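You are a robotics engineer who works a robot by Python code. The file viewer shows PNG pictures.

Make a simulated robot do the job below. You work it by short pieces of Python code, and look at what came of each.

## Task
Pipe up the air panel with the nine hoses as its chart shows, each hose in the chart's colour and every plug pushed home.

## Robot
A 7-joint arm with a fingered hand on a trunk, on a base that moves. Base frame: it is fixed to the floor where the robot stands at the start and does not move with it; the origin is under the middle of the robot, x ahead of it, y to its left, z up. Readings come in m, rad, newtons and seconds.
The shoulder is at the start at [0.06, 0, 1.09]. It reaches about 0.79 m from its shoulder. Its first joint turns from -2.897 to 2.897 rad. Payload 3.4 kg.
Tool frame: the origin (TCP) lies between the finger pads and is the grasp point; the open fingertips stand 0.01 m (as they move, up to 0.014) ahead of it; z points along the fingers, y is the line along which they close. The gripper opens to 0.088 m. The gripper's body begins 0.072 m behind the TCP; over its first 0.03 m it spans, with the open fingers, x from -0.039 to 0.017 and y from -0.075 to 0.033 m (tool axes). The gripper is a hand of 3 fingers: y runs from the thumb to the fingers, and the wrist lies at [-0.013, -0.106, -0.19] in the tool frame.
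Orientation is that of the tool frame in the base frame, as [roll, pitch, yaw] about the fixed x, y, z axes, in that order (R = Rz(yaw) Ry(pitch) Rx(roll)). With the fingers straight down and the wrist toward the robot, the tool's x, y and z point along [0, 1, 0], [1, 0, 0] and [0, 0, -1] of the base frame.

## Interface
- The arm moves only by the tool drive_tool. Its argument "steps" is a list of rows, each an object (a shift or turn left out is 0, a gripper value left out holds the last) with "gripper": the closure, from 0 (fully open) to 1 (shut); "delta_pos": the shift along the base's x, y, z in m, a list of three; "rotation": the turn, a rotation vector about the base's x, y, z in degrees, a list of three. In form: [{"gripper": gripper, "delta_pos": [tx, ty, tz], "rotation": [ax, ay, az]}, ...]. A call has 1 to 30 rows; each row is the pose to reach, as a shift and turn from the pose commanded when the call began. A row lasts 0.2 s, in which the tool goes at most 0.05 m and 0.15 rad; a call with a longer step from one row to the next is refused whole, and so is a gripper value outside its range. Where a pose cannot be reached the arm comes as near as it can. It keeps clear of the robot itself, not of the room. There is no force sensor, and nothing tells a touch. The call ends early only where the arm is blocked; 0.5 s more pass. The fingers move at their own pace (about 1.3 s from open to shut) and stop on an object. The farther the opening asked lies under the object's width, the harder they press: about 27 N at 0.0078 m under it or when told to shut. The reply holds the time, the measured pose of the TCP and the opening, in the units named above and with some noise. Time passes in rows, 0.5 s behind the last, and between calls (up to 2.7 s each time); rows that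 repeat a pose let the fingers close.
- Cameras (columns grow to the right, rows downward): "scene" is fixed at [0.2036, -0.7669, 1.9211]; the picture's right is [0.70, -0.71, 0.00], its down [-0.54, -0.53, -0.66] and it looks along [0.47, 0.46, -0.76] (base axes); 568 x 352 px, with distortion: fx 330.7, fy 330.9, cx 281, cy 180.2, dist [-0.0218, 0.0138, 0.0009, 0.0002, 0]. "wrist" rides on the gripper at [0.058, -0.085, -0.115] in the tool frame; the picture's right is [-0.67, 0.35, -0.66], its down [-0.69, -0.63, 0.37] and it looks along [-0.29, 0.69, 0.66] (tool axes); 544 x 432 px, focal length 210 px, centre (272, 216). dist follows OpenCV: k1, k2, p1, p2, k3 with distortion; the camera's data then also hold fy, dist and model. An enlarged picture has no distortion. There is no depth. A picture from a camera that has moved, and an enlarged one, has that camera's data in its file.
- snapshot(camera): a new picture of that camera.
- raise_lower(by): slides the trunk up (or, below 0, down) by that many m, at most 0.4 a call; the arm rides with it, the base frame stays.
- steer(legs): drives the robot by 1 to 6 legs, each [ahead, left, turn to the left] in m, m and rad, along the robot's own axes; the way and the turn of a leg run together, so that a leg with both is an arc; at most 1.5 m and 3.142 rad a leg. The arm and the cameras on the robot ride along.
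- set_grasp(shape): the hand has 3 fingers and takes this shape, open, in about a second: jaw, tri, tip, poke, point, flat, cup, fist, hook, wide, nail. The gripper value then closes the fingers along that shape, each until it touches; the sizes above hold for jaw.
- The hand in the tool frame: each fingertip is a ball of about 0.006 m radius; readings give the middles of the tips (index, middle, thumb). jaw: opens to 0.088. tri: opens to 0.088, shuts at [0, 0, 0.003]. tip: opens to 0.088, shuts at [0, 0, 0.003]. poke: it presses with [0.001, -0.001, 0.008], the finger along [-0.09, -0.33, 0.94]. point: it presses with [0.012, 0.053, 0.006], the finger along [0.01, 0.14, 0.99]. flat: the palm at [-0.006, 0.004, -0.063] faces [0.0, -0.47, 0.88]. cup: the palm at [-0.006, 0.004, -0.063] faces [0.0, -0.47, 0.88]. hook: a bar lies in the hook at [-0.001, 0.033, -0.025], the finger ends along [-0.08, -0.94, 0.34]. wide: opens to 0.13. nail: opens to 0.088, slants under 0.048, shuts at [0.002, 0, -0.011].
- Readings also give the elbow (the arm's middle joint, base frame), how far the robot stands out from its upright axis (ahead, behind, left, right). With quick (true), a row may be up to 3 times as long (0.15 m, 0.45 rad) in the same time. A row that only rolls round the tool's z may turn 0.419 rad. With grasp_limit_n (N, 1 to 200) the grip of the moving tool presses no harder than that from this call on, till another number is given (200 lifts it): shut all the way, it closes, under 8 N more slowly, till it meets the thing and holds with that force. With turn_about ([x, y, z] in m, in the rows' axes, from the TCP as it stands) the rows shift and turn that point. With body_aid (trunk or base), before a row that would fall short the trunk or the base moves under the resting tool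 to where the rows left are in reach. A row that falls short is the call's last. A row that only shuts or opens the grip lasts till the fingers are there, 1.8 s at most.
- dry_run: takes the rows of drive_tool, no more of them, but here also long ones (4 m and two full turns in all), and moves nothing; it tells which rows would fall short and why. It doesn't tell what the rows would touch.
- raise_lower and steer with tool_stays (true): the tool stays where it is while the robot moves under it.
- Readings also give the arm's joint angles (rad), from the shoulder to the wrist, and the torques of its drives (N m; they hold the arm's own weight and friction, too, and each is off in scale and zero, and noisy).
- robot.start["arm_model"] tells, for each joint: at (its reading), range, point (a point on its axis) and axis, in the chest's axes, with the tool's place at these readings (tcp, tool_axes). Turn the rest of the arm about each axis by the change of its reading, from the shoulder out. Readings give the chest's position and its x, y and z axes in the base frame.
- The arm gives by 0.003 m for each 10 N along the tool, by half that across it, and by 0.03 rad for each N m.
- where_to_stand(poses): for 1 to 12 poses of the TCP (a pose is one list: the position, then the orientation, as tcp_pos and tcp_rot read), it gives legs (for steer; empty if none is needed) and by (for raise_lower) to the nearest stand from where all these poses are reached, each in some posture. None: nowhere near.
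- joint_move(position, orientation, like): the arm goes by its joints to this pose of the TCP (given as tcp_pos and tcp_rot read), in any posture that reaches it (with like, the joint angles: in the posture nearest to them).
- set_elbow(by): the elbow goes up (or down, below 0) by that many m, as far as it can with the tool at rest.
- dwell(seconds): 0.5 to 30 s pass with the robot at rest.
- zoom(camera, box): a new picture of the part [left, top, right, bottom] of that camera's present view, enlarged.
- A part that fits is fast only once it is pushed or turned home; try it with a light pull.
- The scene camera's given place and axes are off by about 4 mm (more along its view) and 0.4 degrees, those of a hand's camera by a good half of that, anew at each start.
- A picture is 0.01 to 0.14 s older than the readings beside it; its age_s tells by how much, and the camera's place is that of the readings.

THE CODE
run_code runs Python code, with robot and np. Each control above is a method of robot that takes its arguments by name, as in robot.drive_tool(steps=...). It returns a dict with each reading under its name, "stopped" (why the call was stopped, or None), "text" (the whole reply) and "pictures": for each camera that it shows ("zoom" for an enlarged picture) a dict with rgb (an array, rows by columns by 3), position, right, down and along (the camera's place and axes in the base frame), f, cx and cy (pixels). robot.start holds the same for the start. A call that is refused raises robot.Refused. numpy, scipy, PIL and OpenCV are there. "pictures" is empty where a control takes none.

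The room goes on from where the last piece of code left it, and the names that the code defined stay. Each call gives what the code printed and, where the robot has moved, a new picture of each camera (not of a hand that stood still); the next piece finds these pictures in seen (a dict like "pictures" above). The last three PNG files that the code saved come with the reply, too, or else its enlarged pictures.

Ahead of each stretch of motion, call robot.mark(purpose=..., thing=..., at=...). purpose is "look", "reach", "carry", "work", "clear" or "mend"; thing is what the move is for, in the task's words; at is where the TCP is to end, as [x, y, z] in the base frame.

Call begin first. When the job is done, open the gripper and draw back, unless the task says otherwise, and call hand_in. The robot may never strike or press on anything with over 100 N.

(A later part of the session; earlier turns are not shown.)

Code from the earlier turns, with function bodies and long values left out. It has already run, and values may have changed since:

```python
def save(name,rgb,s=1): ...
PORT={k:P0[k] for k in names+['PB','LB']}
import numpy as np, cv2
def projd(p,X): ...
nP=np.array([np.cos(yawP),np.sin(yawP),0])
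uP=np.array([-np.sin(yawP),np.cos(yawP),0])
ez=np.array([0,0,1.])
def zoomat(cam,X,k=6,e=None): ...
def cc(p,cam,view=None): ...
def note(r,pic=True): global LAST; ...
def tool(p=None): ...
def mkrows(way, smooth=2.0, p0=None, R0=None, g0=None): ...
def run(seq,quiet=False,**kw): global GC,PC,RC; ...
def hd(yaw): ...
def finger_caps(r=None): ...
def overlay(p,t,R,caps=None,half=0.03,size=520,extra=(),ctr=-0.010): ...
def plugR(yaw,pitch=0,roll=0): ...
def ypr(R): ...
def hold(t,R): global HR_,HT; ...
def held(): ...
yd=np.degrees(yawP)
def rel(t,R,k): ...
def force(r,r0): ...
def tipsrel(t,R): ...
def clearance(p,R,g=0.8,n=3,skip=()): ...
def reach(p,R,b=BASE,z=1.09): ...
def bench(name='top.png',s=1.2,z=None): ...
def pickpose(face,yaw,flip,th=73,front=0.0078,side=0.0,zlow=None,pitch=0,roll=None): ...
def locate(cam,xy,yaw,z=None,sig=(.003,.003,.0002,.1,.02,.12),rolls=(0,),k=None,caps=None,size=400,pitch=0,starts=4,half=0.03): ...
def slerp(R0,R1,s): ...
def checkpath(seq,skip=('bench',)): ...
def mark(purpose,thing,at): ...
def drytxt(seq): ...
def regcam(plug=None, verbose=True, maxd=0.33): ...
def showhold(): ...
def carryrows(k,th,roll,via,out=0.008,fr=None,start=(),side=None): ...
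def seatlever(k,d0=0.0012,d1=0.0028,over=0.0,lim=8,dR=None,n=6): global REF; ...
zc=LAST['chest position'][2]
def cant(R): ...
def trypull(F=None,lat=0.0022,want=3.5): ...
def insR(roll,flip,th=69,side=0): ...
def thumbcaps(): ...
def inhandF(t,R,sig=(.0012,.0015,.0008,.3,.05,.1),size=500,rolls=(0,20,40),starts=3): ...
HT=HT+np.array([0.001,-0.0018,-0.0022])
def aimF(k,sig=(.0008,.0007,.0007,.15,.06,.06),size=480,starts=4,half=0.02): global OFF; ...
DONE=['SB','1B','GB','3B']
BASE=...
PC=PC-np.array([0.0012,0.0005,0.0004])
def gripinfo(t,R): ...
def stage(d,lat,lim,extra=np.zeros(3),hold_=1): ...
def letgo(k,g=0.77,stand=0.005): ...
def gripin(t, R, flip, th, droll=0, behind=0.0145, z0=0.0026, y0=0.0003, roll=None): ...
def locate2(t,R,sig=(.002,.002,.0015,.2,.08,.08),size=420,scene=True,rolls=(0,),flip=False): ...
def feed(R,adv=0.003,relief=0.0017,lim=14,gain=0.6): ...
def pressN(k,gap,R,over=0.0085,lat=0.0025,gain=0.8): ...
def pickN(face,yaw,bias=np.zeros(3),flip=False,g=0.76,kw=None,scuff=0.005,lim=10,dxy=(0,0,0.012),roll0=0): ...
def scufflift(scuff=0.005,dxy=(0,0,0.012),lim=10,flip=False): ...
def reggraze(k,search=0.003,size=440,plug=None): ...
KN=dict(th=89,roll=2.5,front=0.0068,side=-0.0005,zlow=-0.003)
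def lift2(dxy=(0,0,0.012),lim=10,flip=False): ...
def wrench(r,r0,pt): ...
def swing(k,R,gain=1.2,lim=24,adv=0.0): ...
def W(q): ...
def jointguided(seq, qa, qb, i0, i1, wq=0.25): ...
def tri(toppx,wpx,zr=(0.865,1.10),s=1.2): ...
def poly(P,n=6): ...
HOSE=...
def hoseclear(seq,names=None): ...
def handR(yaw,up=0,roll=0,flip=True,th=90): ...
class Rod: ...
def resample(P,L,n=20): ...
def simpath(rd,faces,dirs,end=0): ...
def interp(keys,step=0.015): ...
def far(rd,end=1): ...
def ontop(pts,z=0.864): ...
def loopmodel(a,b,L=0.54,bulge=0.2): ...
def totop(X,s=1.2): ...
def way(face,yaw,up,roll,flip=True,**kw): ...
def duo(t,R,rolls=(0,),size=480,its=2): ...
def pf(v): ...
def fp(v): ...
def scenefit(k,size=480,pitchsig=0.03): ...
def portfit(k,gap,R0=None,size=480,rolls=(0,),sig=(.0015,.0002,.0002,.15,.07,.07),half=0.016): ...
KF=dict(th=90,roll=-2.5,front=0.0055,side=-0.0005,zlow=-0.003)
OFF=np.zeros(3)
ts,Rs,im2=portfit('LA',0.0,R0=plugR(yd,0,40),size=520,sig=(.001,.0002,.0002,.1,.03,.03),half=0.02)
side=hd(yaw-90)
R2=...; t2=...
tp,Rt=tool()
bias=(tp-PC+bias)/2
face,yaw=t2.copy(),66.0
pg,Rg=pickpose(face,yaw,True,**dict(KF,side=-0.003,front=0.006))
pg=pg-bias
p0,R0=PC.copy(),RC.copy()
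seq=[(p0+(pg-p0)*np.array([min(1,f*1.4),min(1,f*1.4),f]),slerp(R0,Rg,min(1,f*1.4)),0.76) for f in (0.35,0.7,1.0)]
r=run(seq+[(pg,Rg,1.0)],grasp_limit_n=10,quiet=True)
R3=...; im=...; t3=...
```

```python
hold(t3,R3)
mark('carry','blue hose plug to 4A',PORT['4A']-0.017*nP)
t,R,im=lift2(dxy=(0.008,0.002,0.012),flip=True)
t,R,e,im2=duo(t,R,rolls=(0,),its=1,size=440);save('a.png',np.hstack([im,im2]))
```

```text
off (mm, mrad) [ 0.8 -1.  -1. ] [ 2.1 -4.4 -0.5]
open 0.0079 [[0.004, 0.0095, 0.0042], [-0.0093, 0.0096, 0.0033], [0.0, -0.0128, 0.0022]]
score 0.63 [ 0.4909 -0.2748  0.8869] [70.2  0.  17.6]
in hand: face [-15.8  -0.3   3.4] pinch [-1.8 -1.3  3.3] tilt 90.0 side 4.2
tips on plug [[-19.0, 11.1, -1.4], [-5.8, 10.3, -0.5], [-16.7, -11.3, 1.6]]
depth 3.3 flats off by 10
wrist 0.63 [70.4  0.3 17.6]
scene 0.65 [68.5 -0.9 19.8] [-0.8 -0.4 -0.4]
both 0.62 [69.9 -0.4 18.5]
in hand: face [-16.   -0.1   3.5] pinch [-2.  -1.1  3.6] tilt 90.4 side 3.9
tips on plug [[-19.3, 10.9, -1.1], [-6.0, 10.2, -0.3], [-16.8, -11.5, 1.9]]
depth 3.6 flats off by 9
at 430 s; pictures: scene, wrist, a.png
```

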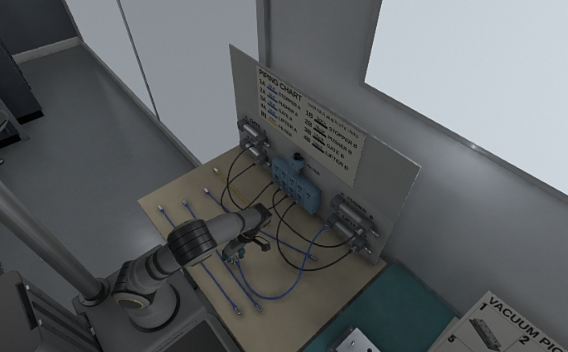

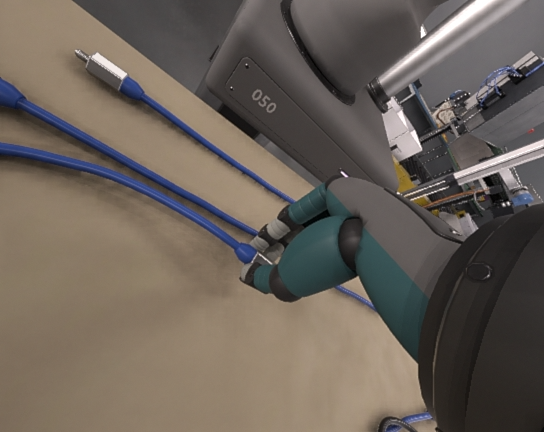

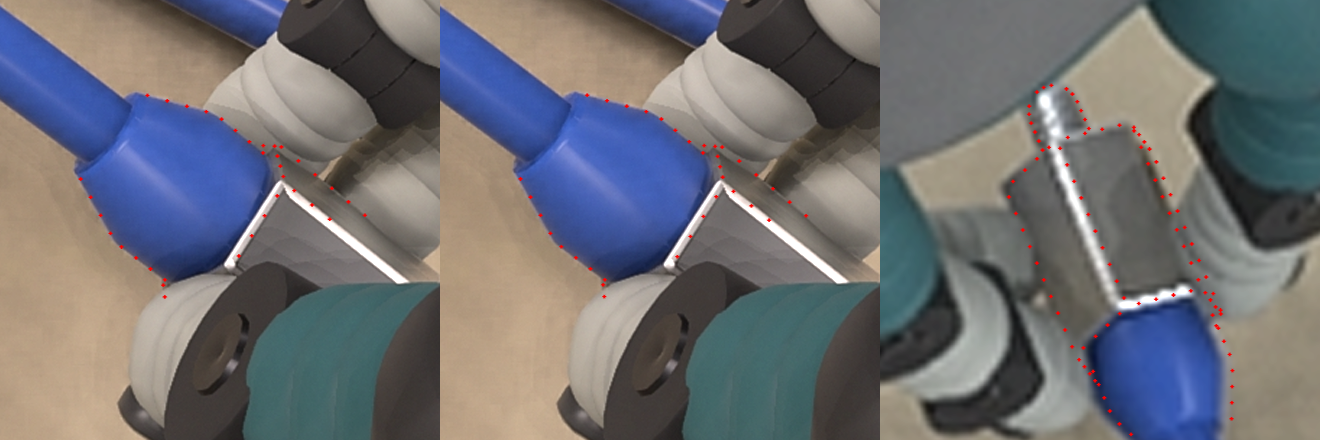

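```python
del HOSE['B1']
seq=carryrows('4A',72,-28,[np.array([0.55,-0.255,0.97]),np.array([0.68,-0.262,1.01])],fr=(0.35,0.85));checkpath(seq);print(hoseclear(seq))
for p,Rr,g in seq[::2]: print((p+Rr@HT).round(3),ypr(Rr@HR_))
```

```text
at home [('finger-valve', 0.1), ('palm-filter', 7.1), ('palm-knob', 8.5)] reach 0.544
16 rows; least clearance (15, ('finger-valve', 17.4)) every row is in reach
(0.0362, 15, 'finger', 'K3')
[ 0.495 -0.272  0.893] [68.3 -0.2 17.8]
[ 0.53  -0.258  0.931] [57.  -0.5 12.2]
[ 0.572 -0.247  0.968] [44.  -2.3  6. ]
[ 0.623 -0.252  0.987] [31.3 -5.3  0.2]
[ 0.673 -0.258  1.003] [19.2 -9.5 -4.6]
[ 0.724 -0.27   1.001] [  9.4 -13.5  -7.8]
[ 0.765 -0.283  0.987] [  4.2 -15.9  -9.3]
[ 0.783 -0.285  0.981] [  4.  -16.   -9.4]
at 430 s; pictures: scene, wrist
```

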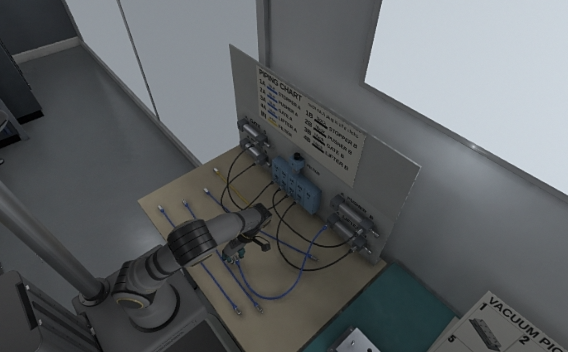

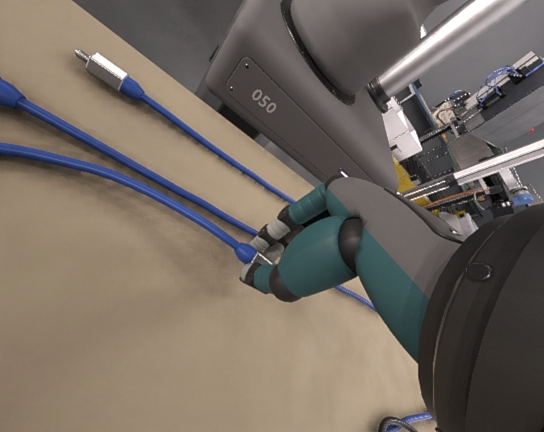

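```python
r=run(seq+[seq[-1]],grasp_limit_n=16);REF=LAST
H0=(HT.copy(),HR_.copy())
t,R,im=aimF('4A',size=440);t1,R1=t.copy(),R.copy()
t,R,e,im2=duo(*held(),rolls=(0,),its=1,size=440);rel(t+OFF,R,'4A');rel(t-e,R,'4A');save('a.png',np.vstack([im,im2]))
```

```text
t 434.0 stopped None tcp [0.7704, -0.2846, 0.9775] open 0.0058 tips [[0.0038, 0.0083, 0.0043], [-0.009, 0.0085, 0.0036], [-0.0008, -0.012, 0.0016]] 
 q [0.279, 0.831, 0.532, 1.11, -0.284, 0.981, -1.517] tau [0.07, -12.71, 1.99, -4.97, 0.04, -0.31, -0.06] elbow [0.4114, -0.3132, 1.2424] trunk [-0.563, 0.027]
 off (mm, mrad) [ 0.6  0.1 -0.3] [ 1.5  1.4 -0.2]
reg [('IN', 0.97)] res 0.0 hand shift (in,left,up) [ 0.2 -0.2  0.3]
score 0.42 roll -6
in hand: face [-15.4   1.2   1.9] pinch [-1.5 -0.4  2.5] tilt 92.5 side 6.7
tip to 4A: in -8.4 left 2.7 up 1.2 | axis left 12.0 up 16.3 deg
tips on plug [[-18.3, 7.1, -6.2], [-5.5, 6.1, -5.4], [-16.0, -9.2, 6.7]]
wrist 0.49 [  3.  -17.9  -2.2]
scene 0.58 [  4.3 -17.1  -3.4] [-0.2 -1.4 -0.9]
both 0.41 [  3.2 -18.   -5.4]
in hand: face [-15.   -0.5   2.5] pinch [-1.  -1.1  2.9] tilt 91.8 side 2.3
tips on plug [[-18.5, 7.6, -5.9], [-5.7, 7.5, -5.5], [-14.6, -8.8, 6.7]]
depth 3.0 flats off by 5
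tip to 4A: in -8.6 left 0.2 up 1.6 | axis left 7.9 up 18.0 deg
tip to 4A: in -8.7 left 1.8 up 2.2 | axis left 7.9 up 18.0 deg
at 434 s; pictures: scene, wrist, a.png
```

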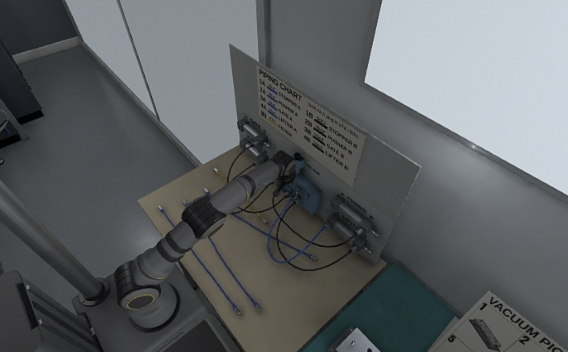

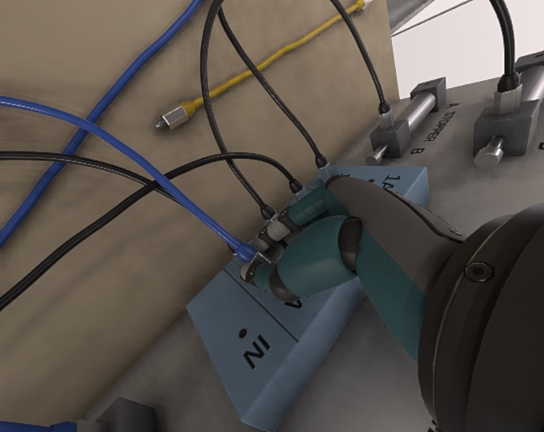

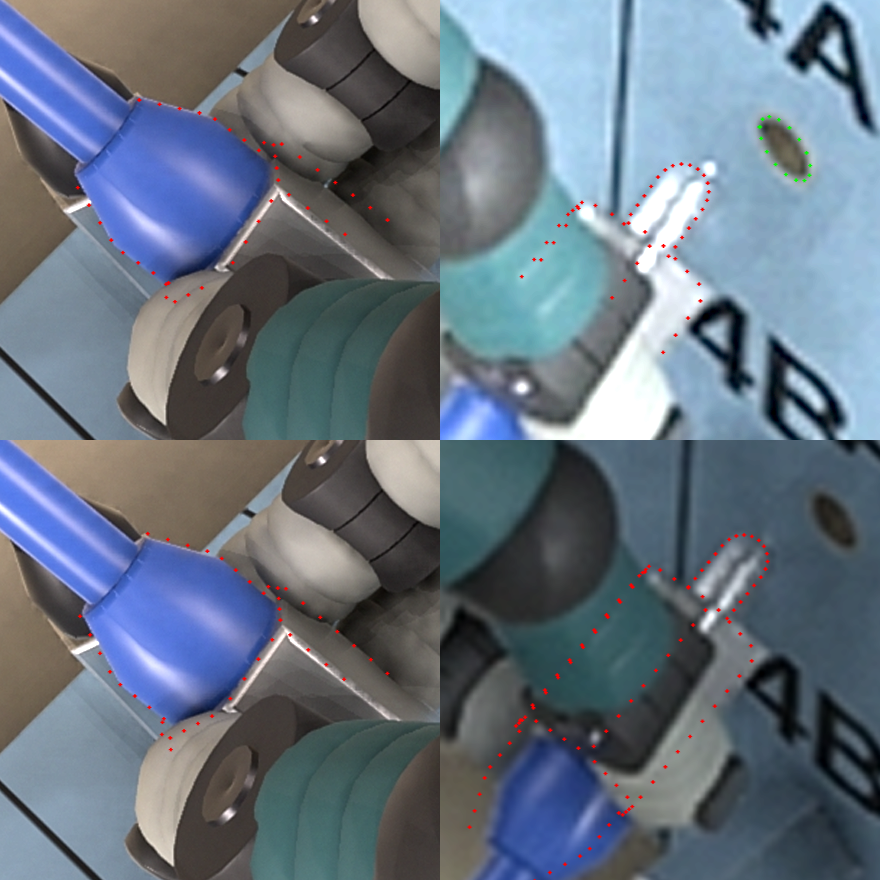

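```python
def tomouth(k,tipoff,depth=-0.0005,lim=12):
    global OFF
    tw,Rw=held();tip=PORT[k]+pf(np.array(tipoff)*1e-3);OFF=tip-(tw+0.01*Rw[:,0]);print('OFF',fp(OFF)*1e3)
    ball=tip-0.0025*Rw[:,0];d=PORT[k]+depth*nP-ball;p0=PC.copy();lat=d-nP*(d@nP)
    r=run([(p0+lat+f*(d@nP)*nP,RC,1.0) for f in (0.3,0.7,1,1)],grasp_limit_n=lim,quiet=True);print('force',force(r,REF),r['fingertips']);return r
mark('work','blue plug into 4A',PORT['4A']-0.016*nP)
r=tomouth('4A',(-8.5,2.1,1.3))
ts,Rs,im=scenefit('4A');save('a.png',im)
```

```text
OFF [ 0.3355  1.6664 -0.0496]
 off (mm, mrad) [ 0.7  0.1 -0.5] [3.3 2.8 0.1]
force [0.  0.1 1.4] [[0.0053, 0.0068, 0.0047], [-0.0106, 0.0099, 0.0013], [-0.0008, -0.0121, 0.0018]]
scene 0.59 tip to 4A: in 1.9 left 0.3 up 0.6 | axis left 7.9 up 17.9 deg
tip to 4A: in 2.0 left 1.8 up 1.4 | axis left 10.7 up 18.8 deg
at 436 s; pictures: scene, wrist, a.png
```

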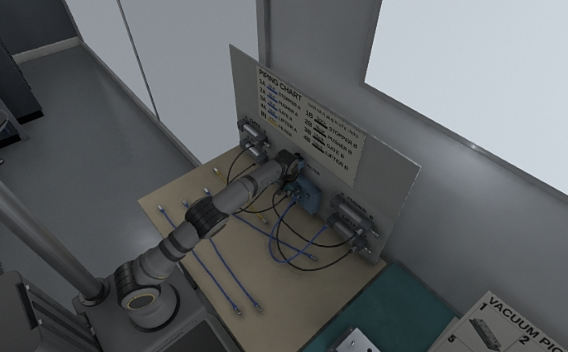

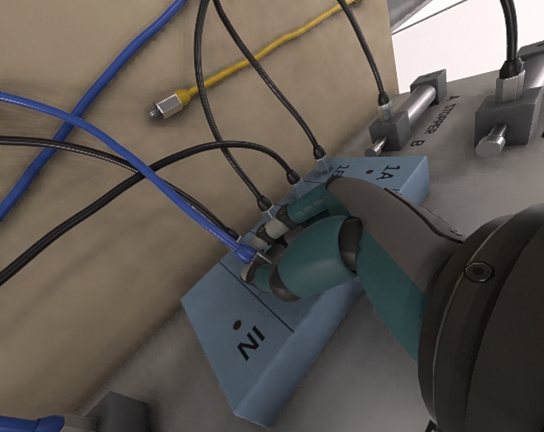

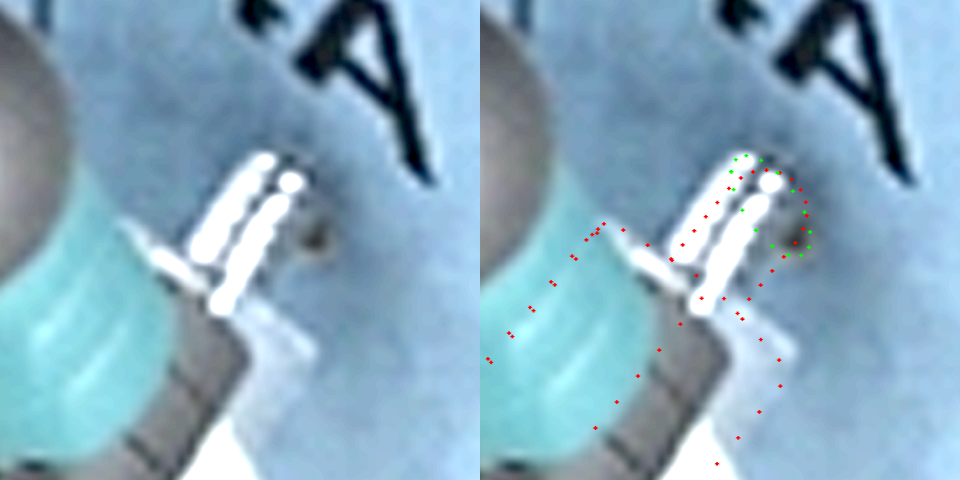

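```python
Hs=(HT.copy(),HR_.copy());t,R=held();pw=cc(zoomat('wrist',t-0.02*R[:,0],6),'wrist');im0=overlay(pw,t,R,thumbcaps(),size=480,half=0.018,ctr=-0.02)
tw,Rw,imw=inhandF(t,R,size=480,rolls=(0,));tipsrel(tw,Rw);e=regcam(plug=(tw,Rw));rel(tw+e,Rw,'4A');HT,HR_=Hs
ps=cc(zoomat('scene',PORT['4A'],6),'scene');uv=projd(ps,PORT['4A']-0.004*nP);c=ps['rgb'][int(uv[1])-30:int(uv[1])+30,int(uv[0])-30:int(uv[0])+30]
save('a.png',np.hstack([im0,imw,cv2.resize(np.clip(c*1.7,0,255).astype(np.uint8),(480,480),interpolation=cv2.INTER_CUBIC)]))
```

```text
score 0.50 [ 0.7955 -0.2871  0.9804] [  6.6 -19.8  -1.5]
in hand: face [-15.7   0.1   2.1] pinch [-1.8 -0.9  3.3] tilt 95.1 side 4.1
tips on plug [[-20.6, 6.6, -5.0], [-4.3, 9.3, -4.3], [-15.7, -8.6, 7.1]]
reg [('IN', 0.97)] res 0.0 hand shift (in,left,up) [ 0.2 -0.4  0.3]
tip to 4A: in 2.2 left -0.5 up 1.5 | axis left 10.9 up 19.8 deg
at 436 s; pictures: a.png
```

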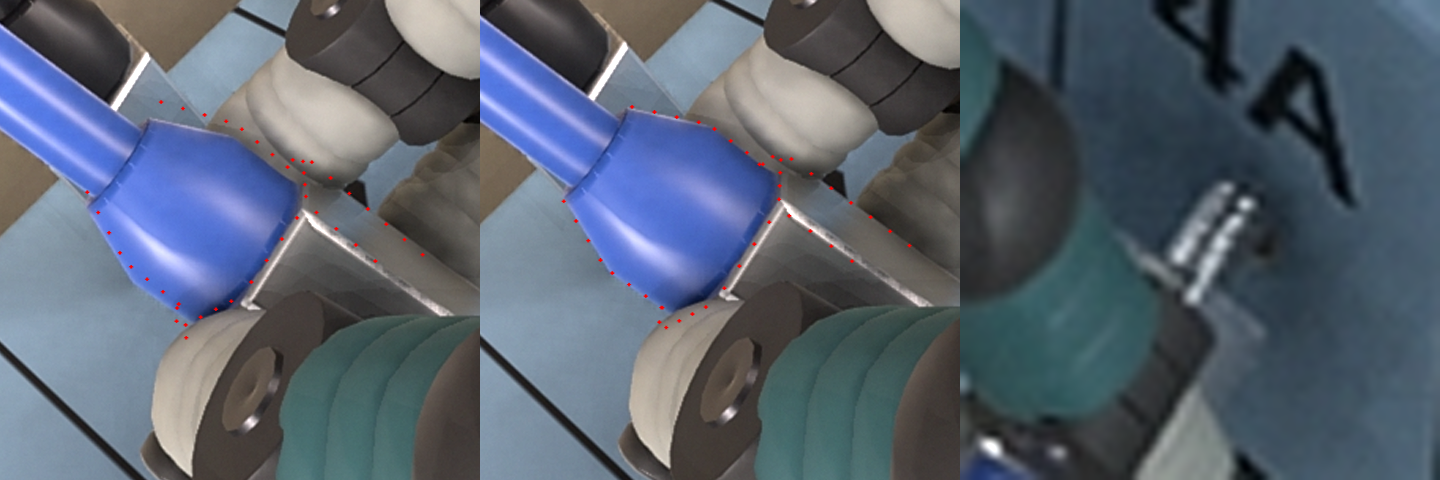

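```python
hold(tw,Rw);p0=PC.copy();d=pf([0.0,-0.0004,-0.0026])
r=run([(p0+d*f,RC,1.0) for f in (0.5,1,1)],quiet=True);print(force(r,REF),r['fingertips'])
ts,Rs,im=scenefit('4A')
t,R=held();tw,Rw,imw=inhandF(t,R,size=480,rolls=(0,));tipsrel(tw,Rw);save('a.png',np.hstack([im,imw]))
```

```text
off (mm, mrad) [ 0.9 -2.   0.2] [ 2.1  2.2 -0.6]
[-0.5 -0.3  0.7] [[0.0063, 0.0066, 0.0037], [-0.0101, 0.0098, 0.0029], [-0.0008, -0.0121, 0.0018]]
scene 0.54 tip to 4A: in 2.7 left -0.8 up -0.6 | axis left 10.9 up 19.8 deg
tip to 4A: in 2.7 left 0.6 up 0.1 | axis left 12.8 up 20.2 deg
score 0.52 [ 0.7961 -0.2892  0.9791] [  7.4 -21.4  -2.3]
in hand: face [-16.3   0.2   1.5] pinch [-2.4 -0.7  3.1] tilt 96.8 side 3.9
tips on plug [[-22.2, 7.0, -3.8], [-5.7, 8.1, -5.9], [-16.2, -8.7, 7.2]]
at 437 s; pictures: scene, wrist, a.png
```

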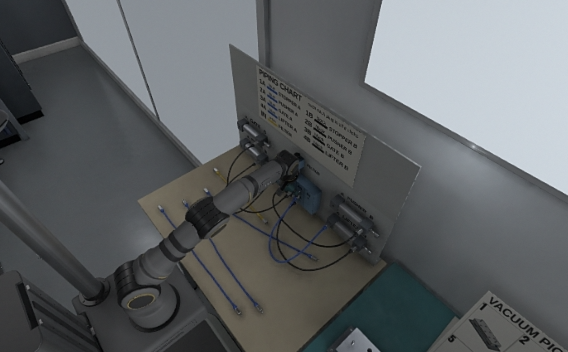

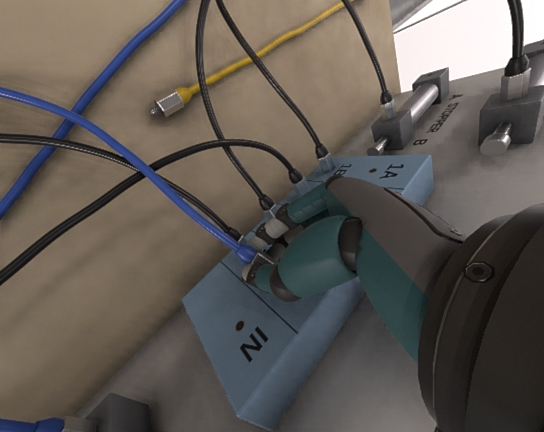

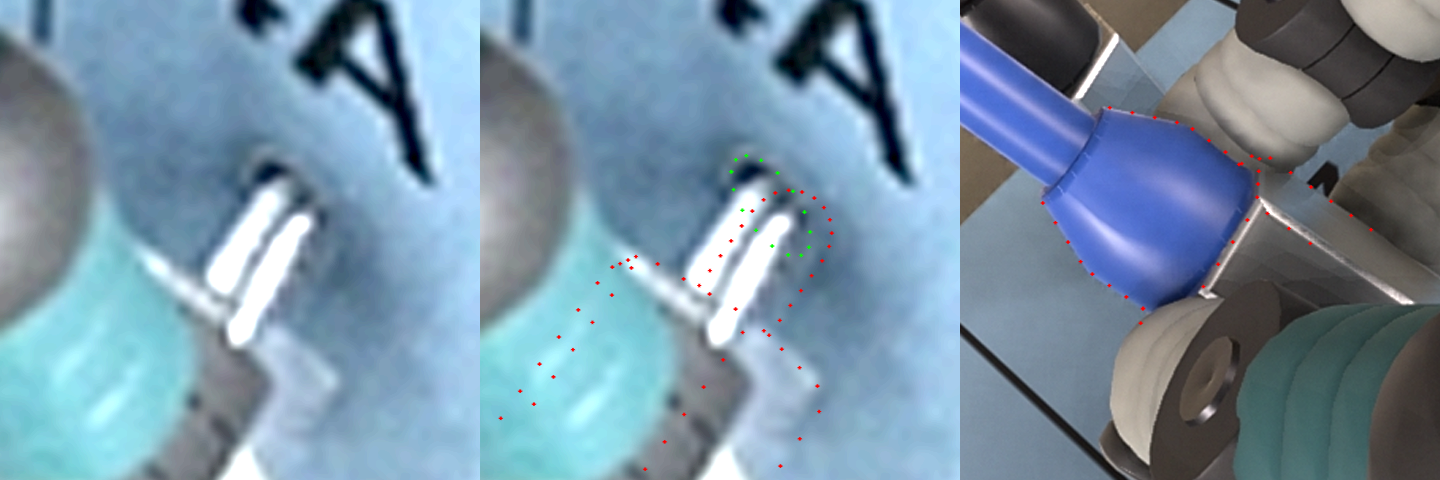

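```python
pv=tw-0.02*Rw[:,0];Rw=plugR(7.2,-22.5,-2.3);tw=pv+0.02*Rw[:,0];hold(tw,Rw);showhold()
OFF=PORT['4A']+pf([0.0019,-0.0001,0.0013])-(tw+0.01*Rw[:,0]);print(fp(OFF)*1e3)
r=seatlever('4A',d0=0.0005,d1=0.0016,over=1.0,lim=8)
print(LAST['fingertips'],force(LAST,REF))
ts,Rs,im=portfit('4A',0.006,rolls=(0,8,-8),size=520)
t,R=held();tw,Rw,imw=inhandF(t,R,size=520,rolls=(0,));tipsrel(tw,Rw);rel(tw+OFF,Rw,'4A');save('a.png',np.hstack([im,imw]))
```

```text
in hand: face [-16.3  -0.    1.2] pinch [-2.4 -0.8  3.1] tilt 97.6 side 3.2
[-0.5629  2.0025  0.529 ]
t 438.8 stopped None tcp [0.7802, -0.2813, 0.9839] open 0.0071 tips [[0.0062, 0.0084, 0.0041], [-0.01, 0.0105, 0.0037], [-0.0005, -0.0109, 0.0023]] 
 q [0.246, 0.873, 0.527, 1.014, -0.29, 1.031, -1.52] tau [1.03, -15.26, 1.99, -5.87, -0.22, -0.86, -0.06] elbow [0.4189, -0.3055, 1.2356] trunk [-0.563, 0.027]
 off (mm, mrad) [ 0.1 -0.4 -0.6] [1.4 4.3 1.3]
[[0.0062, 0.0084, 0.0041], [-0.01, 0.0105, 0.0037], [-0.0005, -0.0109, 0.0023]] [ 1.8 -0.8  2.8]
scene 0.36 gap 6.9 roll -2 tip to 4A: in 3.0 left -0.2 up 0.3 | axis left -2.1 up 6.4 deg
score 0.51 [ 0.7951 -0.2855  0.9812] [-5.6 -1.6 -7.8]
in hand: face [-14.    0.2   9.2] pinch [-0.6 -0.4  5.2] tilt 73.4 side 2.5
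tips on plug [[-20.4, 7.6, -5.1], [-4.9, 11.3, -1.3], [-15.4, -7.9, 7.3]]
tip to 4A: in 1.6 left 1.5 up -0.5 | axis left -0.5 up 1.6 deg
at 439 s; pictures: scene, wrist, a.png
```

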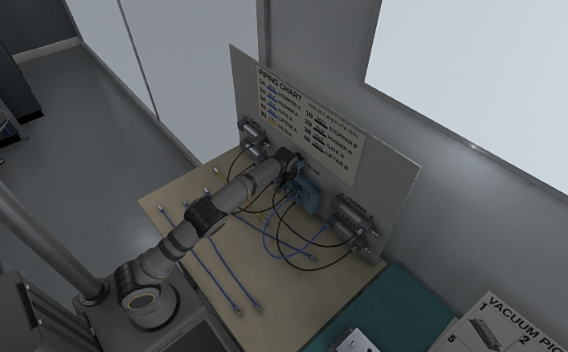

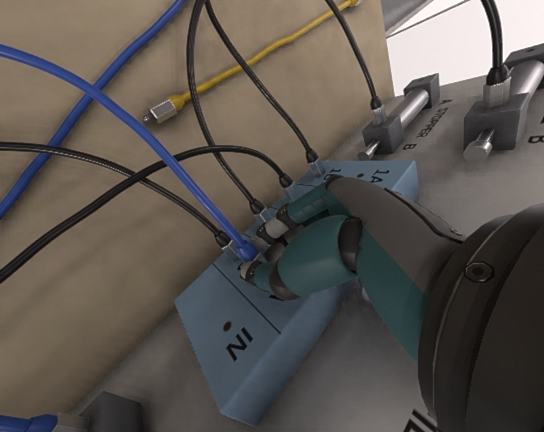

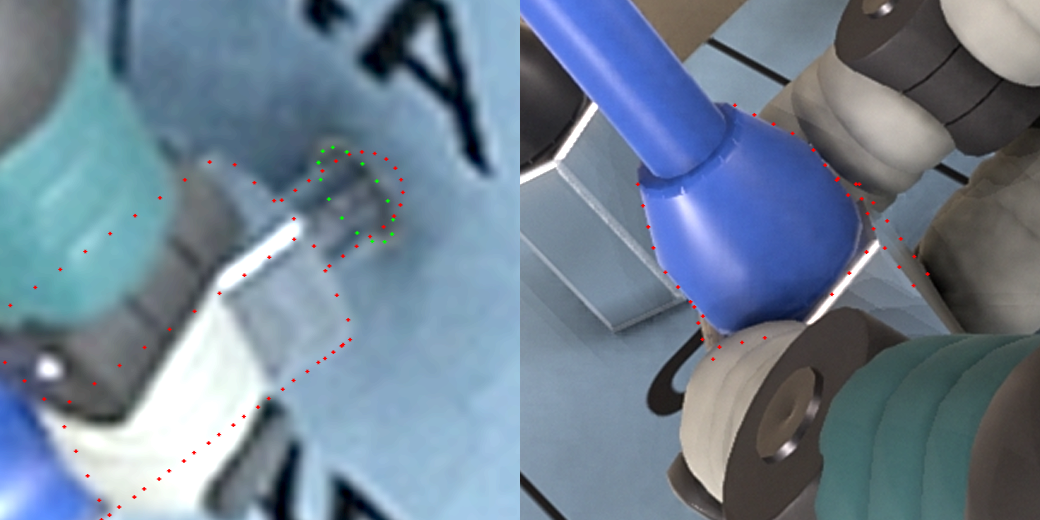

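```python
r=stage(0.0068,0.001,22,extra=pf([0,-0.0003,0.0003]))
ts,Rs,im=portfit('4A',0.004,rolls=(0,8,-8),size=520)
t,R=held();tw,Rw,imw=inhandF(t,R,size=520,rolls=(0,));tipsrel(tw,Rw);e=regcam(plug=(tw,Rw));rel(tw+e,Rw,'4A');save('a.png',np.hstack([im,imw]))
```

```text
off (mm, mrad) [-2.8  2.8 -0.8] [3.1 6.2 3.7]
force [ 9.2 -3.7  2.1] [[0.0059, 0.0089, 0.0038], [-0.0099, 0.0102, 0.0023], [0.0006, -0.0096, 0.0017]]
scene 0.39 gap 5.6 roll -2 tip to 4A: in 4.4 left -0.2 up -0.1 | axis left -3.1 up -1.1 deg
score 0.60 [ 0.7975 -0.2845  0.9817] [ -9.4  -2.5 -13.1]
in hand: face [-12.8  -0.4   9.1] pinch [ 0.5 -0.1  4.8] tilt 72.4 side -1.5
tips on plug [[-19.6, 7.5, -4.7], [-5.1, 11.9, 0.0], [-14.8, -7.1, 7.1]]
reg [('IN', 0.97)] res 0.0 hand shift (in,left,up) [ 0.7 -0.2  0.6]
tip to 4A: in 5.2 left -0.1 up 0.2 | axis left -4.4 up 2.5 deg
at 440 s; pictures: scene, wrist, a.png
```

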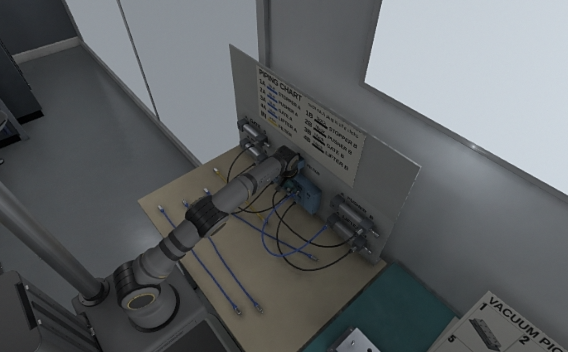

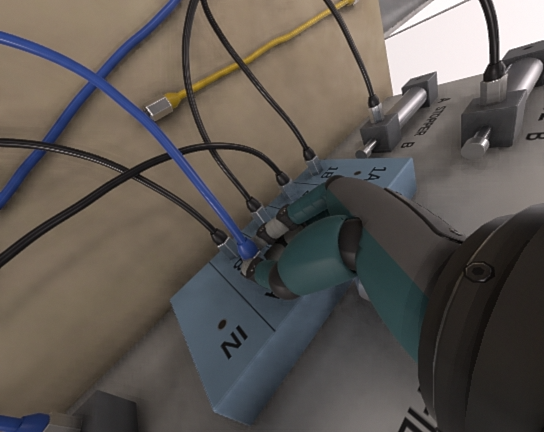

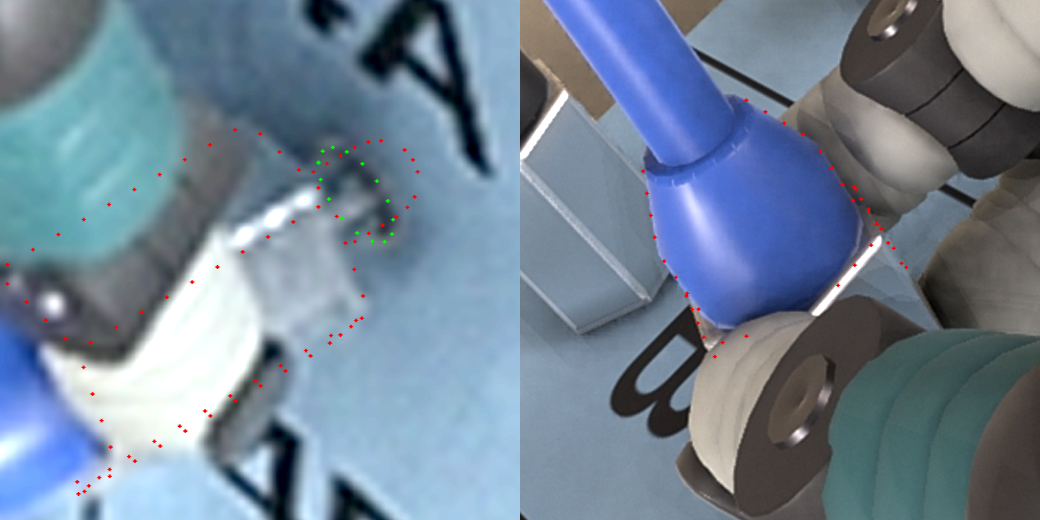

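```python
r=stage(0.0075,0.0012,200,extra=pf([0,-0.0014,-0.0004]))
ts,Rs,im=portfit('4A',0.0015,R0=plugR(yd,0,-5),rolls=(0,8,-8),size=520)
t,R=held();tw,Rw,imw=inhandF(t,plugR(yd,0,-8),size=520,rolls=(0,));tipsrel(tw,Rw);e=regcam(plug=(tw,Rw));rel(tw+e,Rw,'4A');save('a.png',np.hstack([im,imw]))
```

```text
off (mm, mrad) [-4.   4.1  1.1] [6.9 9.6 5.8]
force [15.6 -4.9  1.3] [[0.0059, 0.0089, 0.0038], [-0.0088, 0.01, 0.0034], [0.0021, -0.0085, 0.0023]]
scene 0.38 gap 1.6 roll -3 tip to 4A: in 8.3 left -0.1 up -0.6 | axis left -1.2 up -4.9 deg
score 0.65 [ 0.8023 -0.2853  0.9824] [ -7.6   1.1 -14.1]
in hand: face [-11.2   0.8   9.4] pinch [2.  0.4 4.7] tilt 70.2 side 1.6
tips on plug [[-17.7, 7.4, -4.5], [-4.0, 10.6, -0.0], [-15.1, -6.8, 6.0]]
reg [('IN', 0.97)] res 0.0 hand shift (in,left,up) [0.1 0.  0. ]
tip to 4A: in 9.4 left -0.0 up -0.3 | axis left -2.5 up -1.1 deg
at 441 s; pictures: scene, wrist, a.png
```

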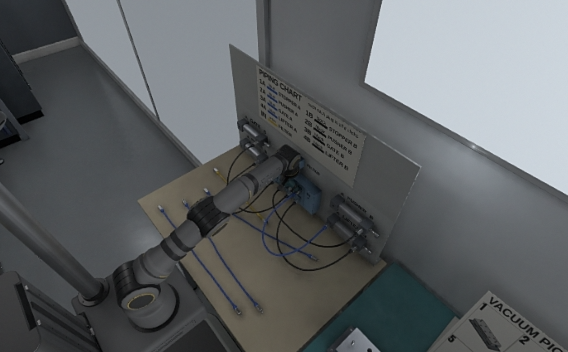

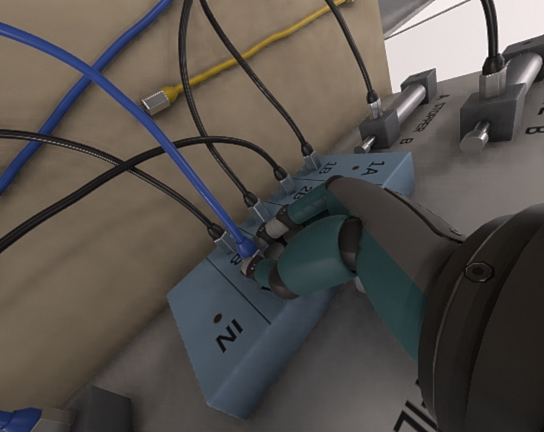

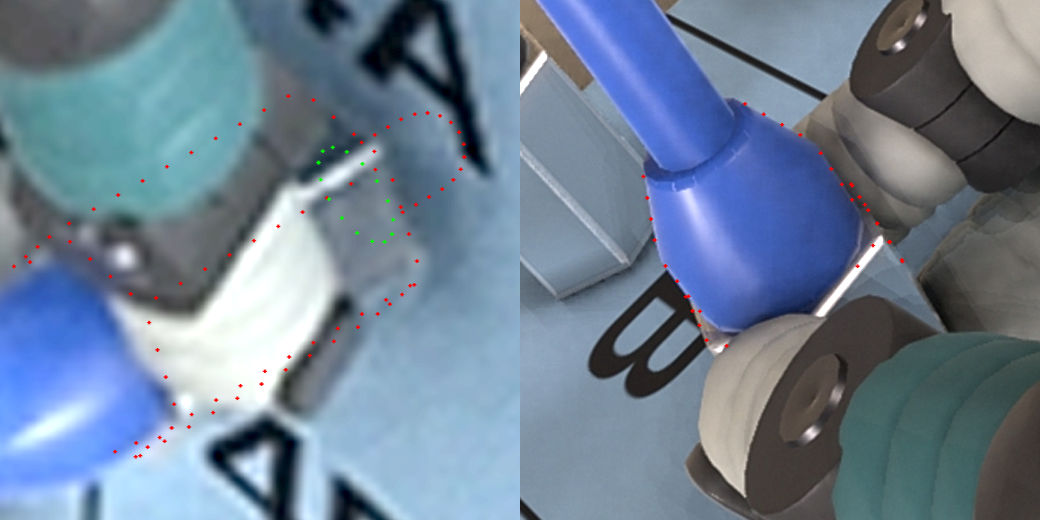

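```python
r=stage(0.0035,0.001,200,extra=pf([0,-0.0005,-0.0006]))
ts,Rs,im=portfit('4A',0.0005,R0=plugR(yd,0,-5),rolls=(0,8,-8),size=520,sig=(.001,.0002,.0002,.15,.04,.04))
t,R=held();tw,Rw,imw=inhandF(t,plugR(yd,0,-10),size=520,rolls=(0,));tipsrel(tw,Rw);e=regcam(plug=(tw,Rw));rel(tw+e,Rw,'4A');save('a.png',np.hstack([im,imw]))
```

```text
off (mm, mrad) [-6.3  4.2  0.9] [ 5.6 13.8  8.4]
force [23.9 -6.2  2. ] [[0.0059, 0.0089, 0.0038], [-0.0081, 0.01, 0.0021], [0.0021, -0.0085, 0.0023]]
scene 0.39 gap 0.4 roll -7 tip to 4A: in 9.6 left -0.3 up -0.1 | axis left -1.6 up -0.7 deg
score 0.62 [ 0.8033 -0.2872  0.9822] [ -8.5  -1.3 -12.6]
in hand: face [-11.1   0.3   9.4] pinch [2.2 0.4 5.1] tilt 72.0 side -0.6
tips on plug [[-18.0, 7.5, -3.9], [-5.2, 11.3, 0.8], [-14.6, -6.7, 6.5]]
reg [('IN', 0.96)] res 0.0 hand shift (in,left,up) [-0.1  1.3 -0.1]
tip to 4A: in 10.4 left -0.7 up -0.2 | axis left -3.5 up 1.3 deg
at 442 s; pictures: scene, wrist, a.png
```

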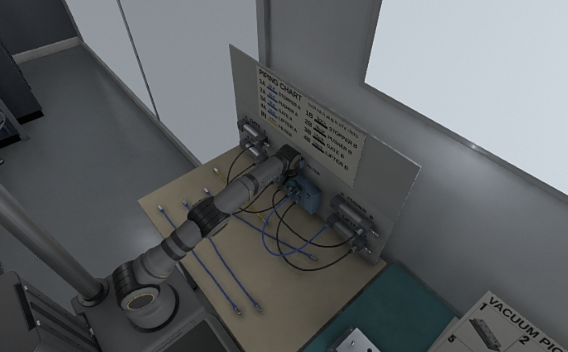

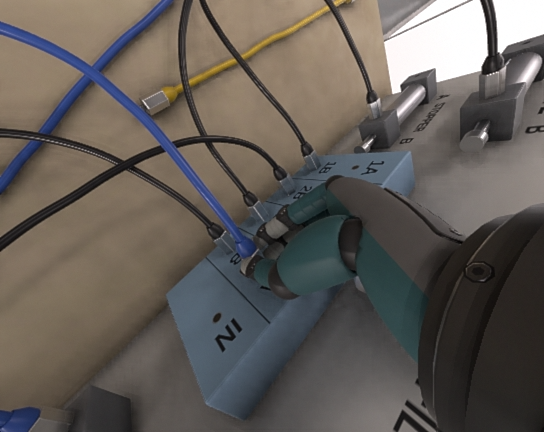

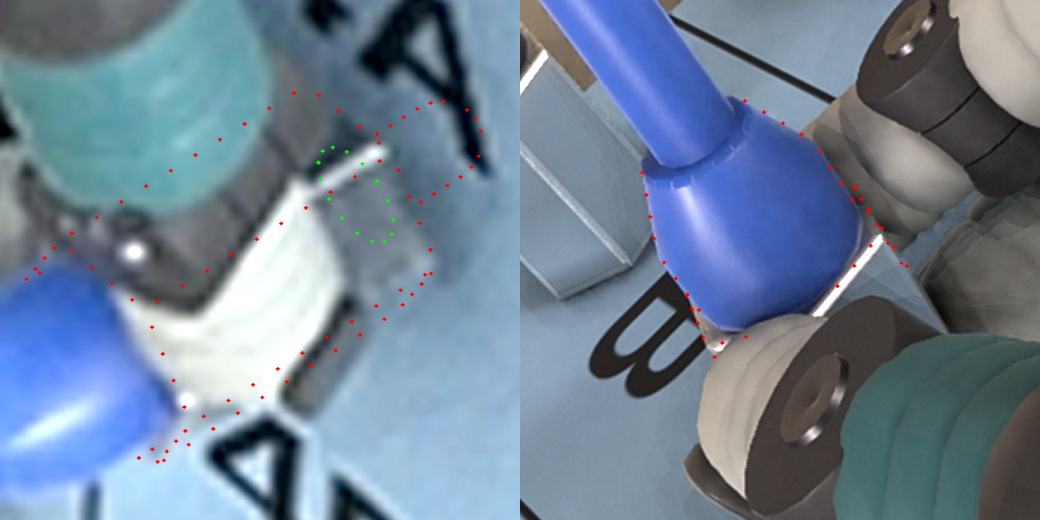

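```python
r=trypull(lat=0.0045,want=4.8)
ts,Rs,im=portfit('4A',0.0003,R0=plugR(yd,0,-7),size=520,sig=(.001,.0002,.0002,.1,.04,.04));save('a.png',im)
bench()
```

```text
off (mm, mrad) [ 2.8 -0.3  1.8] [ 2.8 -2.   3.1]
pull [-5.5 -2.4 -1.9]
scene 0.40 gap 1.1 roll -4 tip to 4A: in 8.9 left 0.0 up -0.0 | axis left -0.1 up -0.1 deg
at 443 s; pictures: scene, wrist, a.png, top.png
```

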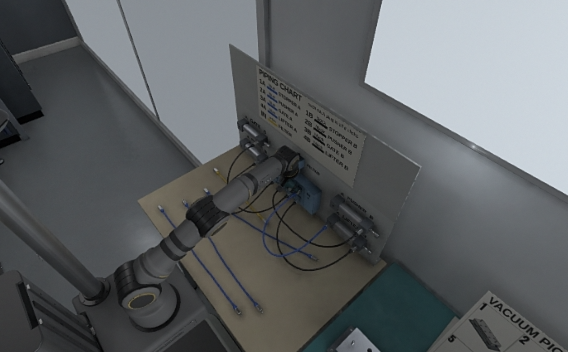

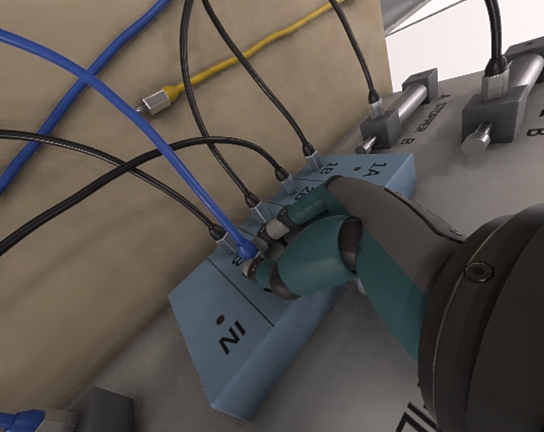

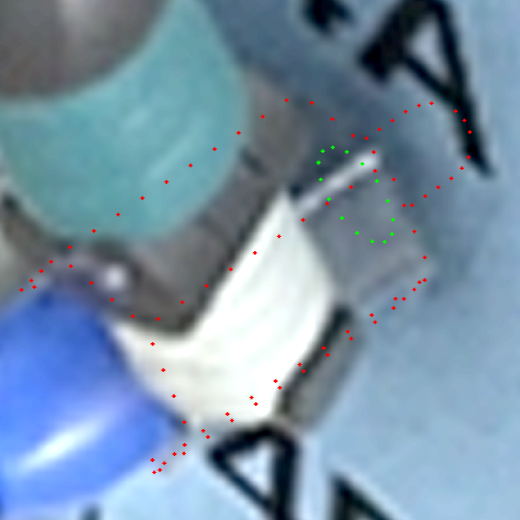

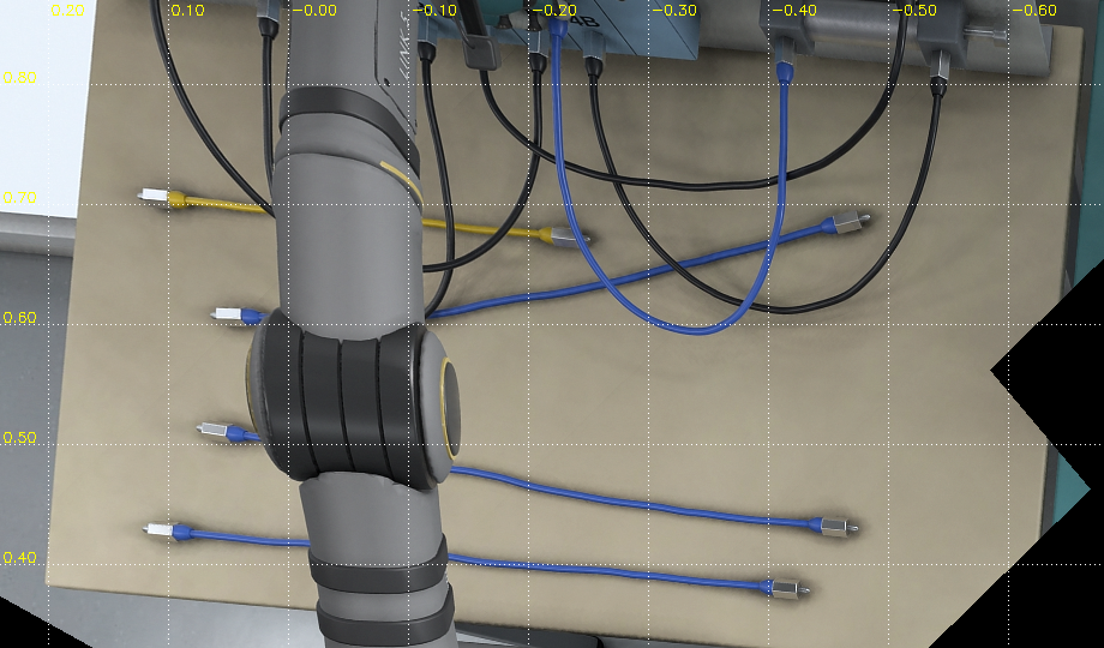

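```python
DONE.append('4A');HOSE['B1']=poly(loopmodel('4A','LA')[1:-1]+np.array([0,0,0.012]),4)
def bshift(dy): return (BASE[0]+dy*uP[0],BASE[1]+dy*uP[1],BASE[2])
def sv(k,done,b,flips=(False,True),rolls=range(-60,61,10),ths=(71,)):
    global DONE
    old=DONE;DONE=done
    for flip in flips:
        for th in ths:
            o=[]
            for roll in rolls:
                Rr=insR(roll,flip,th);p=PORT[k]-nP*0.013-Rr@np.array([0,0,0.003]);rc=reach(p+0.006*nP,Rr,b,zc)
                c=[x for x in clearance(p,Rr,0.78,6) if x[0].split('-')[0] not in('finger','thumb') or x[0].split('-')[1] not in (k,'valve','filter')][0]
                if rc<0.565 and c[1]>1: o.append('%d:%s %.0f r%.0f'%(roll,c[0],c[1],rc*1e3))
            print(' ',k,'F' if flip else 'N',th,' | '.join(o))
    DONE=old
for dy in (0,0.06,0.125):
    print('dy',dy);b=bshift(dy);D=list(DONE)
    for k in ('PA','2A','IN','SA','1A','GA','3A','F'):
        sv(k,D,b,rolls=range(-60,61,20));D=D+[k]
```

```text
dy 0
  PA N 71 -60:cam-valve 2 r521 | -20:finger-Pbarrel 7 r524 | 0:finger-Pbarrel 6 r535 | 20:finger-Pbarrel 6 r550
  PA F 71 -60:thumb-Pbarrel 14 r560
  2A N 71 0:cam-plate 16 r561 | 20:cam-plate 16 r543 | 40:cam-plate 16 r529 | 60:palm-plug4A 3 r520
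  2A F 71 -20:flange-filter 9 r554 | 0:palm-filter 6 r546 | 20:palm-filter 2 r544
  IN N 71 -20:thumb-plug4A 2 r533 | 20:thumb-plug4A 15 r524 | 40:cam-plate 16 r528 | 60:cam-plate 16 r536
  IN F 71 0:finger-plug4A 3 r562
  SA N 71 
  SA F 71 
  1A N 71 
  1A F 71 -20:palm-Grod 13 r561 | 0:thumb-plug2A 7 r547 | 20:thumb-plug2A 2 r541
  GA N 71 
  GA F 71 
  3A N 71 -20:thumb-plug2A 2 r561 | 0:finger-plug4A 3 r546
  3A F 71 
  F N 71 20:thumb-knob 16 r562 | 40:finger-knob 15 r554 | 60:finger-knob 13 r546
  F F 71 40:finger-knob 6 r562
dy 0.06
  PA N 71 -60:cam-valve 2 r517 | -20:finger-Pbarrel 7 r525 | 0:finger-Pbarrel 6 r542 | 20:finger-Pbarrel 6 r564
  PA F 71 
  2A N 71 0:cam-plate 16 r541 | 20:cam-plate 16 r531 | 40:cam-plate 16 r524 | 60:palm-plug4A 3 r523
  2A F 71 -40:palm-valve 6 r556 | -20:flange-filter 9 r550 | 0:palm-filter 6 r549 | 20:palm-filter 2 r554
  IN N 71 -20:thumb-plug4A 2 r521 | 20:thumb-plug4A 15 r526 | 40:cam-plate 16 r538 | 60:cam-plate 16 r553
  IN F 71 
  SA N 71 60:finger-Sbarrel 6 r561
  SA F 71 40:flange-plugGB 6 r557
  1A N 71 0:finger-plug2A 3 r555
  1A F 71 -40:palm-Grod 12 r564 | -20:palm-Grod 13 r552 | 0:thumb-plug2A 7 r546 | 20:thumb-plug2A 2 r546
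  GA N 71 
  GA F 71 40:finger-Gbarrel 10 r554
  3A N 71 -20:thumb-plug2A 2 r540 | 0:finger-plug4A 3 r531
  3A F 71 
  F N 71 -40:finger-knob 10 r555 | -20:finger-knob 12 r555 | 0:finger-knob 14 r554 | 20:thumb-knob 16 r554 | 40:finger-knob 15 r554 | 60:finger-knob 13 r554
  F F 71 
dy 0.125
  PA N 71 -60:cam-valve 2 r520 | -20:finger-Pbarrel 7 r533 | 0:finger-Pbarrel 6 r557
  PA F 71 
  2A N 71 0:cam-plate 16 r527 | 20:cam-plate 16 r524 | 40:cam-plate 16 r527 | 60:palm-plug4A 3 r534
  2A F 71 -60:palm-valve 2 r552 | -40:palm-valve 6 r550 | -20:flange-filter 9 r553 | 0:palm-filter 6 r560
  IN N 71 -20:thumb-plug4A 2 r516 | 20:thumb-plug4A 15 r536 | 40:cam-plate 16 r556
  IN F 71 
  SA N 71 40:finger-Sbarrel 6 r564 | 60:finger-Sbarrel 6 r539
  SA F 71 0:palm-GA 1 r562 | 40:flange-plugGB 6 r547
  1A N 71 0:finger-plug2A 3 r536
  1A F 71 -60:palm-GB 9 r561 | -40:palm-Grod 12 r553 | -20:palm-Grod 13 r550 | 0:thumb-plug2A 7 r552 | 20:thumb-plug2A 2 r558
  GA N 71 60:finger-Gbarrel 6 r556
  GA F 71 20:thumb-Gbarrel 12 r557 | 40:finger-Gbarrel 10 r544
  3A N 71 -20:thumb-plug2A 2 r525 | 0:finger-plug4A 3 r522
  3A F 71 
  F N 71 -40:finger-knob 10 r536 | -20:finger-knob 12 r539 | 0:finger-knob 14 r546 | 20:thumb-knob 16 r553 | 40:finger-knob 15 r562
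  F F 71
at 443 s; pictures: none, as the robot has not moved
```

```python
B3=ontop([(850,529),(812,523),(700,513),(560,490),(450,468),(380,455),(245,434),(204,429)]);B3[0][2]=B3[1][2]=B3[-1][2]=B3[-2][2]=0.8676
B4=ontop([(800,590),(762,586),(600,570),(450,556),(300,542),(190,533),(149,529)])
B2=ontop([(862,220),(823,227),(700,258),(570,291),(430,315),(330,321),(260,317),(218,313)])
YH=ontop([(580,238),(540,234),(420,222),(280,212),(185,200),(145,195)])
print([round(resample(x,0.54)[1],3) for x in (B2,B3,B4,YH)])
def trial(P,keys,end,mu=0.35,L=0.54,show=True,n=20):
    rd=Rod(resample(P,L,n)[0],L,0.14,0.6,mu);o=[]
    for a,b in zip(keys,keys[1:]): simpath(rd,*interp([a,b],0.025),end=end);o.append(far(rd,1-end))
    if show: print(o)
    return rd
f0=B3[0];f1=B3[-1]
for mu in (0.3,0.5):
    trial(B3,[(f0,-96,0),(f0+0.03*ez,-96,5),((0.52,-0.47,1.02),-60,20),((0.68,-0.445,1.07),-10,20),(PORT['PA']-0.012*nP,-5,20),(PORT['PA'],-5,0)],0,mu)
    trial(B3,[(f1,83,0),(f1+0.03*ez,83,5),((0.58,-0.02,1.02),50,20),((0.72,-0.17,1.03),0,20),(PORT['2A']-0.012*nP,-5,20),(PORT['2A'],-5,0)],1,mu)
```

```text
[np.float64(0.546), np.float64(0.545), np.float64(0.545), np.float64(0.364)]
[([0.512, 0.064, 0.867], 81), ([0.506, 0.026, 0.867], 84), ([0.504, -0.034, 0.867], 98), ([0.508, -0.061, 0.867], 112), ([0.512, -0.07, 0.867], 112)]
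[([0.43, -0.463, 0.867], -98), ([0.428, -0.478, 0.867], -96), ([0.428, -0.48, 0.867], -94), ([0.419, -0.477, 0.867], -113), ([0.415, -0.475, 0.867], -121)]
[([0.512, 0.065, 0.867], 81), ([0.507, 0.031, 0.867], 85), ([0.508, -0.023, 0.867], 99), ([0.514, -0.049, 0.867], 112), ([0.518, -0.059, 0.867], 112)]
[([0.43, -0.464, 0.867], -97), ([0.429, -0.474, 0.867], -97), ([0.429, -0.474, 0.867], -95), ([0.423, -0.473, 0.867], -108), ([0.419, -0.472, 0.867], -116)]
at 443 s; pictures: none, as the robot has not moved
```

```python
p1=PC+0.002*nP;p2=PC-0.022*RC[:,2]-0.016*nP
t,R,im=locate('scene',(0.511,0.06),83,rolls=(0,15,-15),size=400);face,yaw=t.copy(),ypr(R)[0]
pg,Rg=pickpose(face,yaw,False,**KN);ph=pg+0.035*ez
pm=np.array([0.60,-0.19,1.04]);Rm=slerp(RC,Rg,0.5)
seq=[(p1,RC,0.76)]*2+mkrows([dict(p=p2,v=0.014),dict(p=pm,R=Rm)],p0=p1,g0=0.76)
checkpath(seq[2:]);print(hoseclear(seq[5:]))
mark('clear','plug in 4A',pm);r=run(seq);OFF=np.zeros(3)
ts,Rs,im2=portfit('4A',0.0003,R0=plugR(yd,0,-7),size=400,sig=(.001,.0002,.0002,.1,.03,.03),half=0.02);save('a.png',np.hstack([im,im2]))
```

```text
scene face [0.5122 0.0665 0.8676] ypr [81.7 -0.9  0.5] score 0.56
11 rows; least clearance (0, ('finger-valve', 2.4)) every row is in reach
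(0.0224, 0, 'thumb', 'B1')
t 446.4 stopped None tcp [0.6013, -0.1909, 1.0403] open 0.0198 tips [[0.005, 0.0166, 0.0036], [-0.0091, 0.0159, 0.0034], [0.0003, -0.0172, 0.0035]] 
 q [0.309, -0.023, 0.538, 2.049, 0.072, 0.604, -0.642] tau [0.24, -4.99, 0.15, -5.14, 0.0, -0.29, 0.02] elbow [0.234, -0.2433, 1.3524] trunk [-0.563, 0.027]
 off (mm, mrad) [-0.  -0.4 -0.2] [-0.3 -1.1  1.8]
scene 0.52 gap 1.5 roll -2 tip to 4A: in 8.5 left 0.4 up 0.2 | axis left 1.4 up 0.8 deg
at 446 s; pictures: scene, wrist, a.png
```

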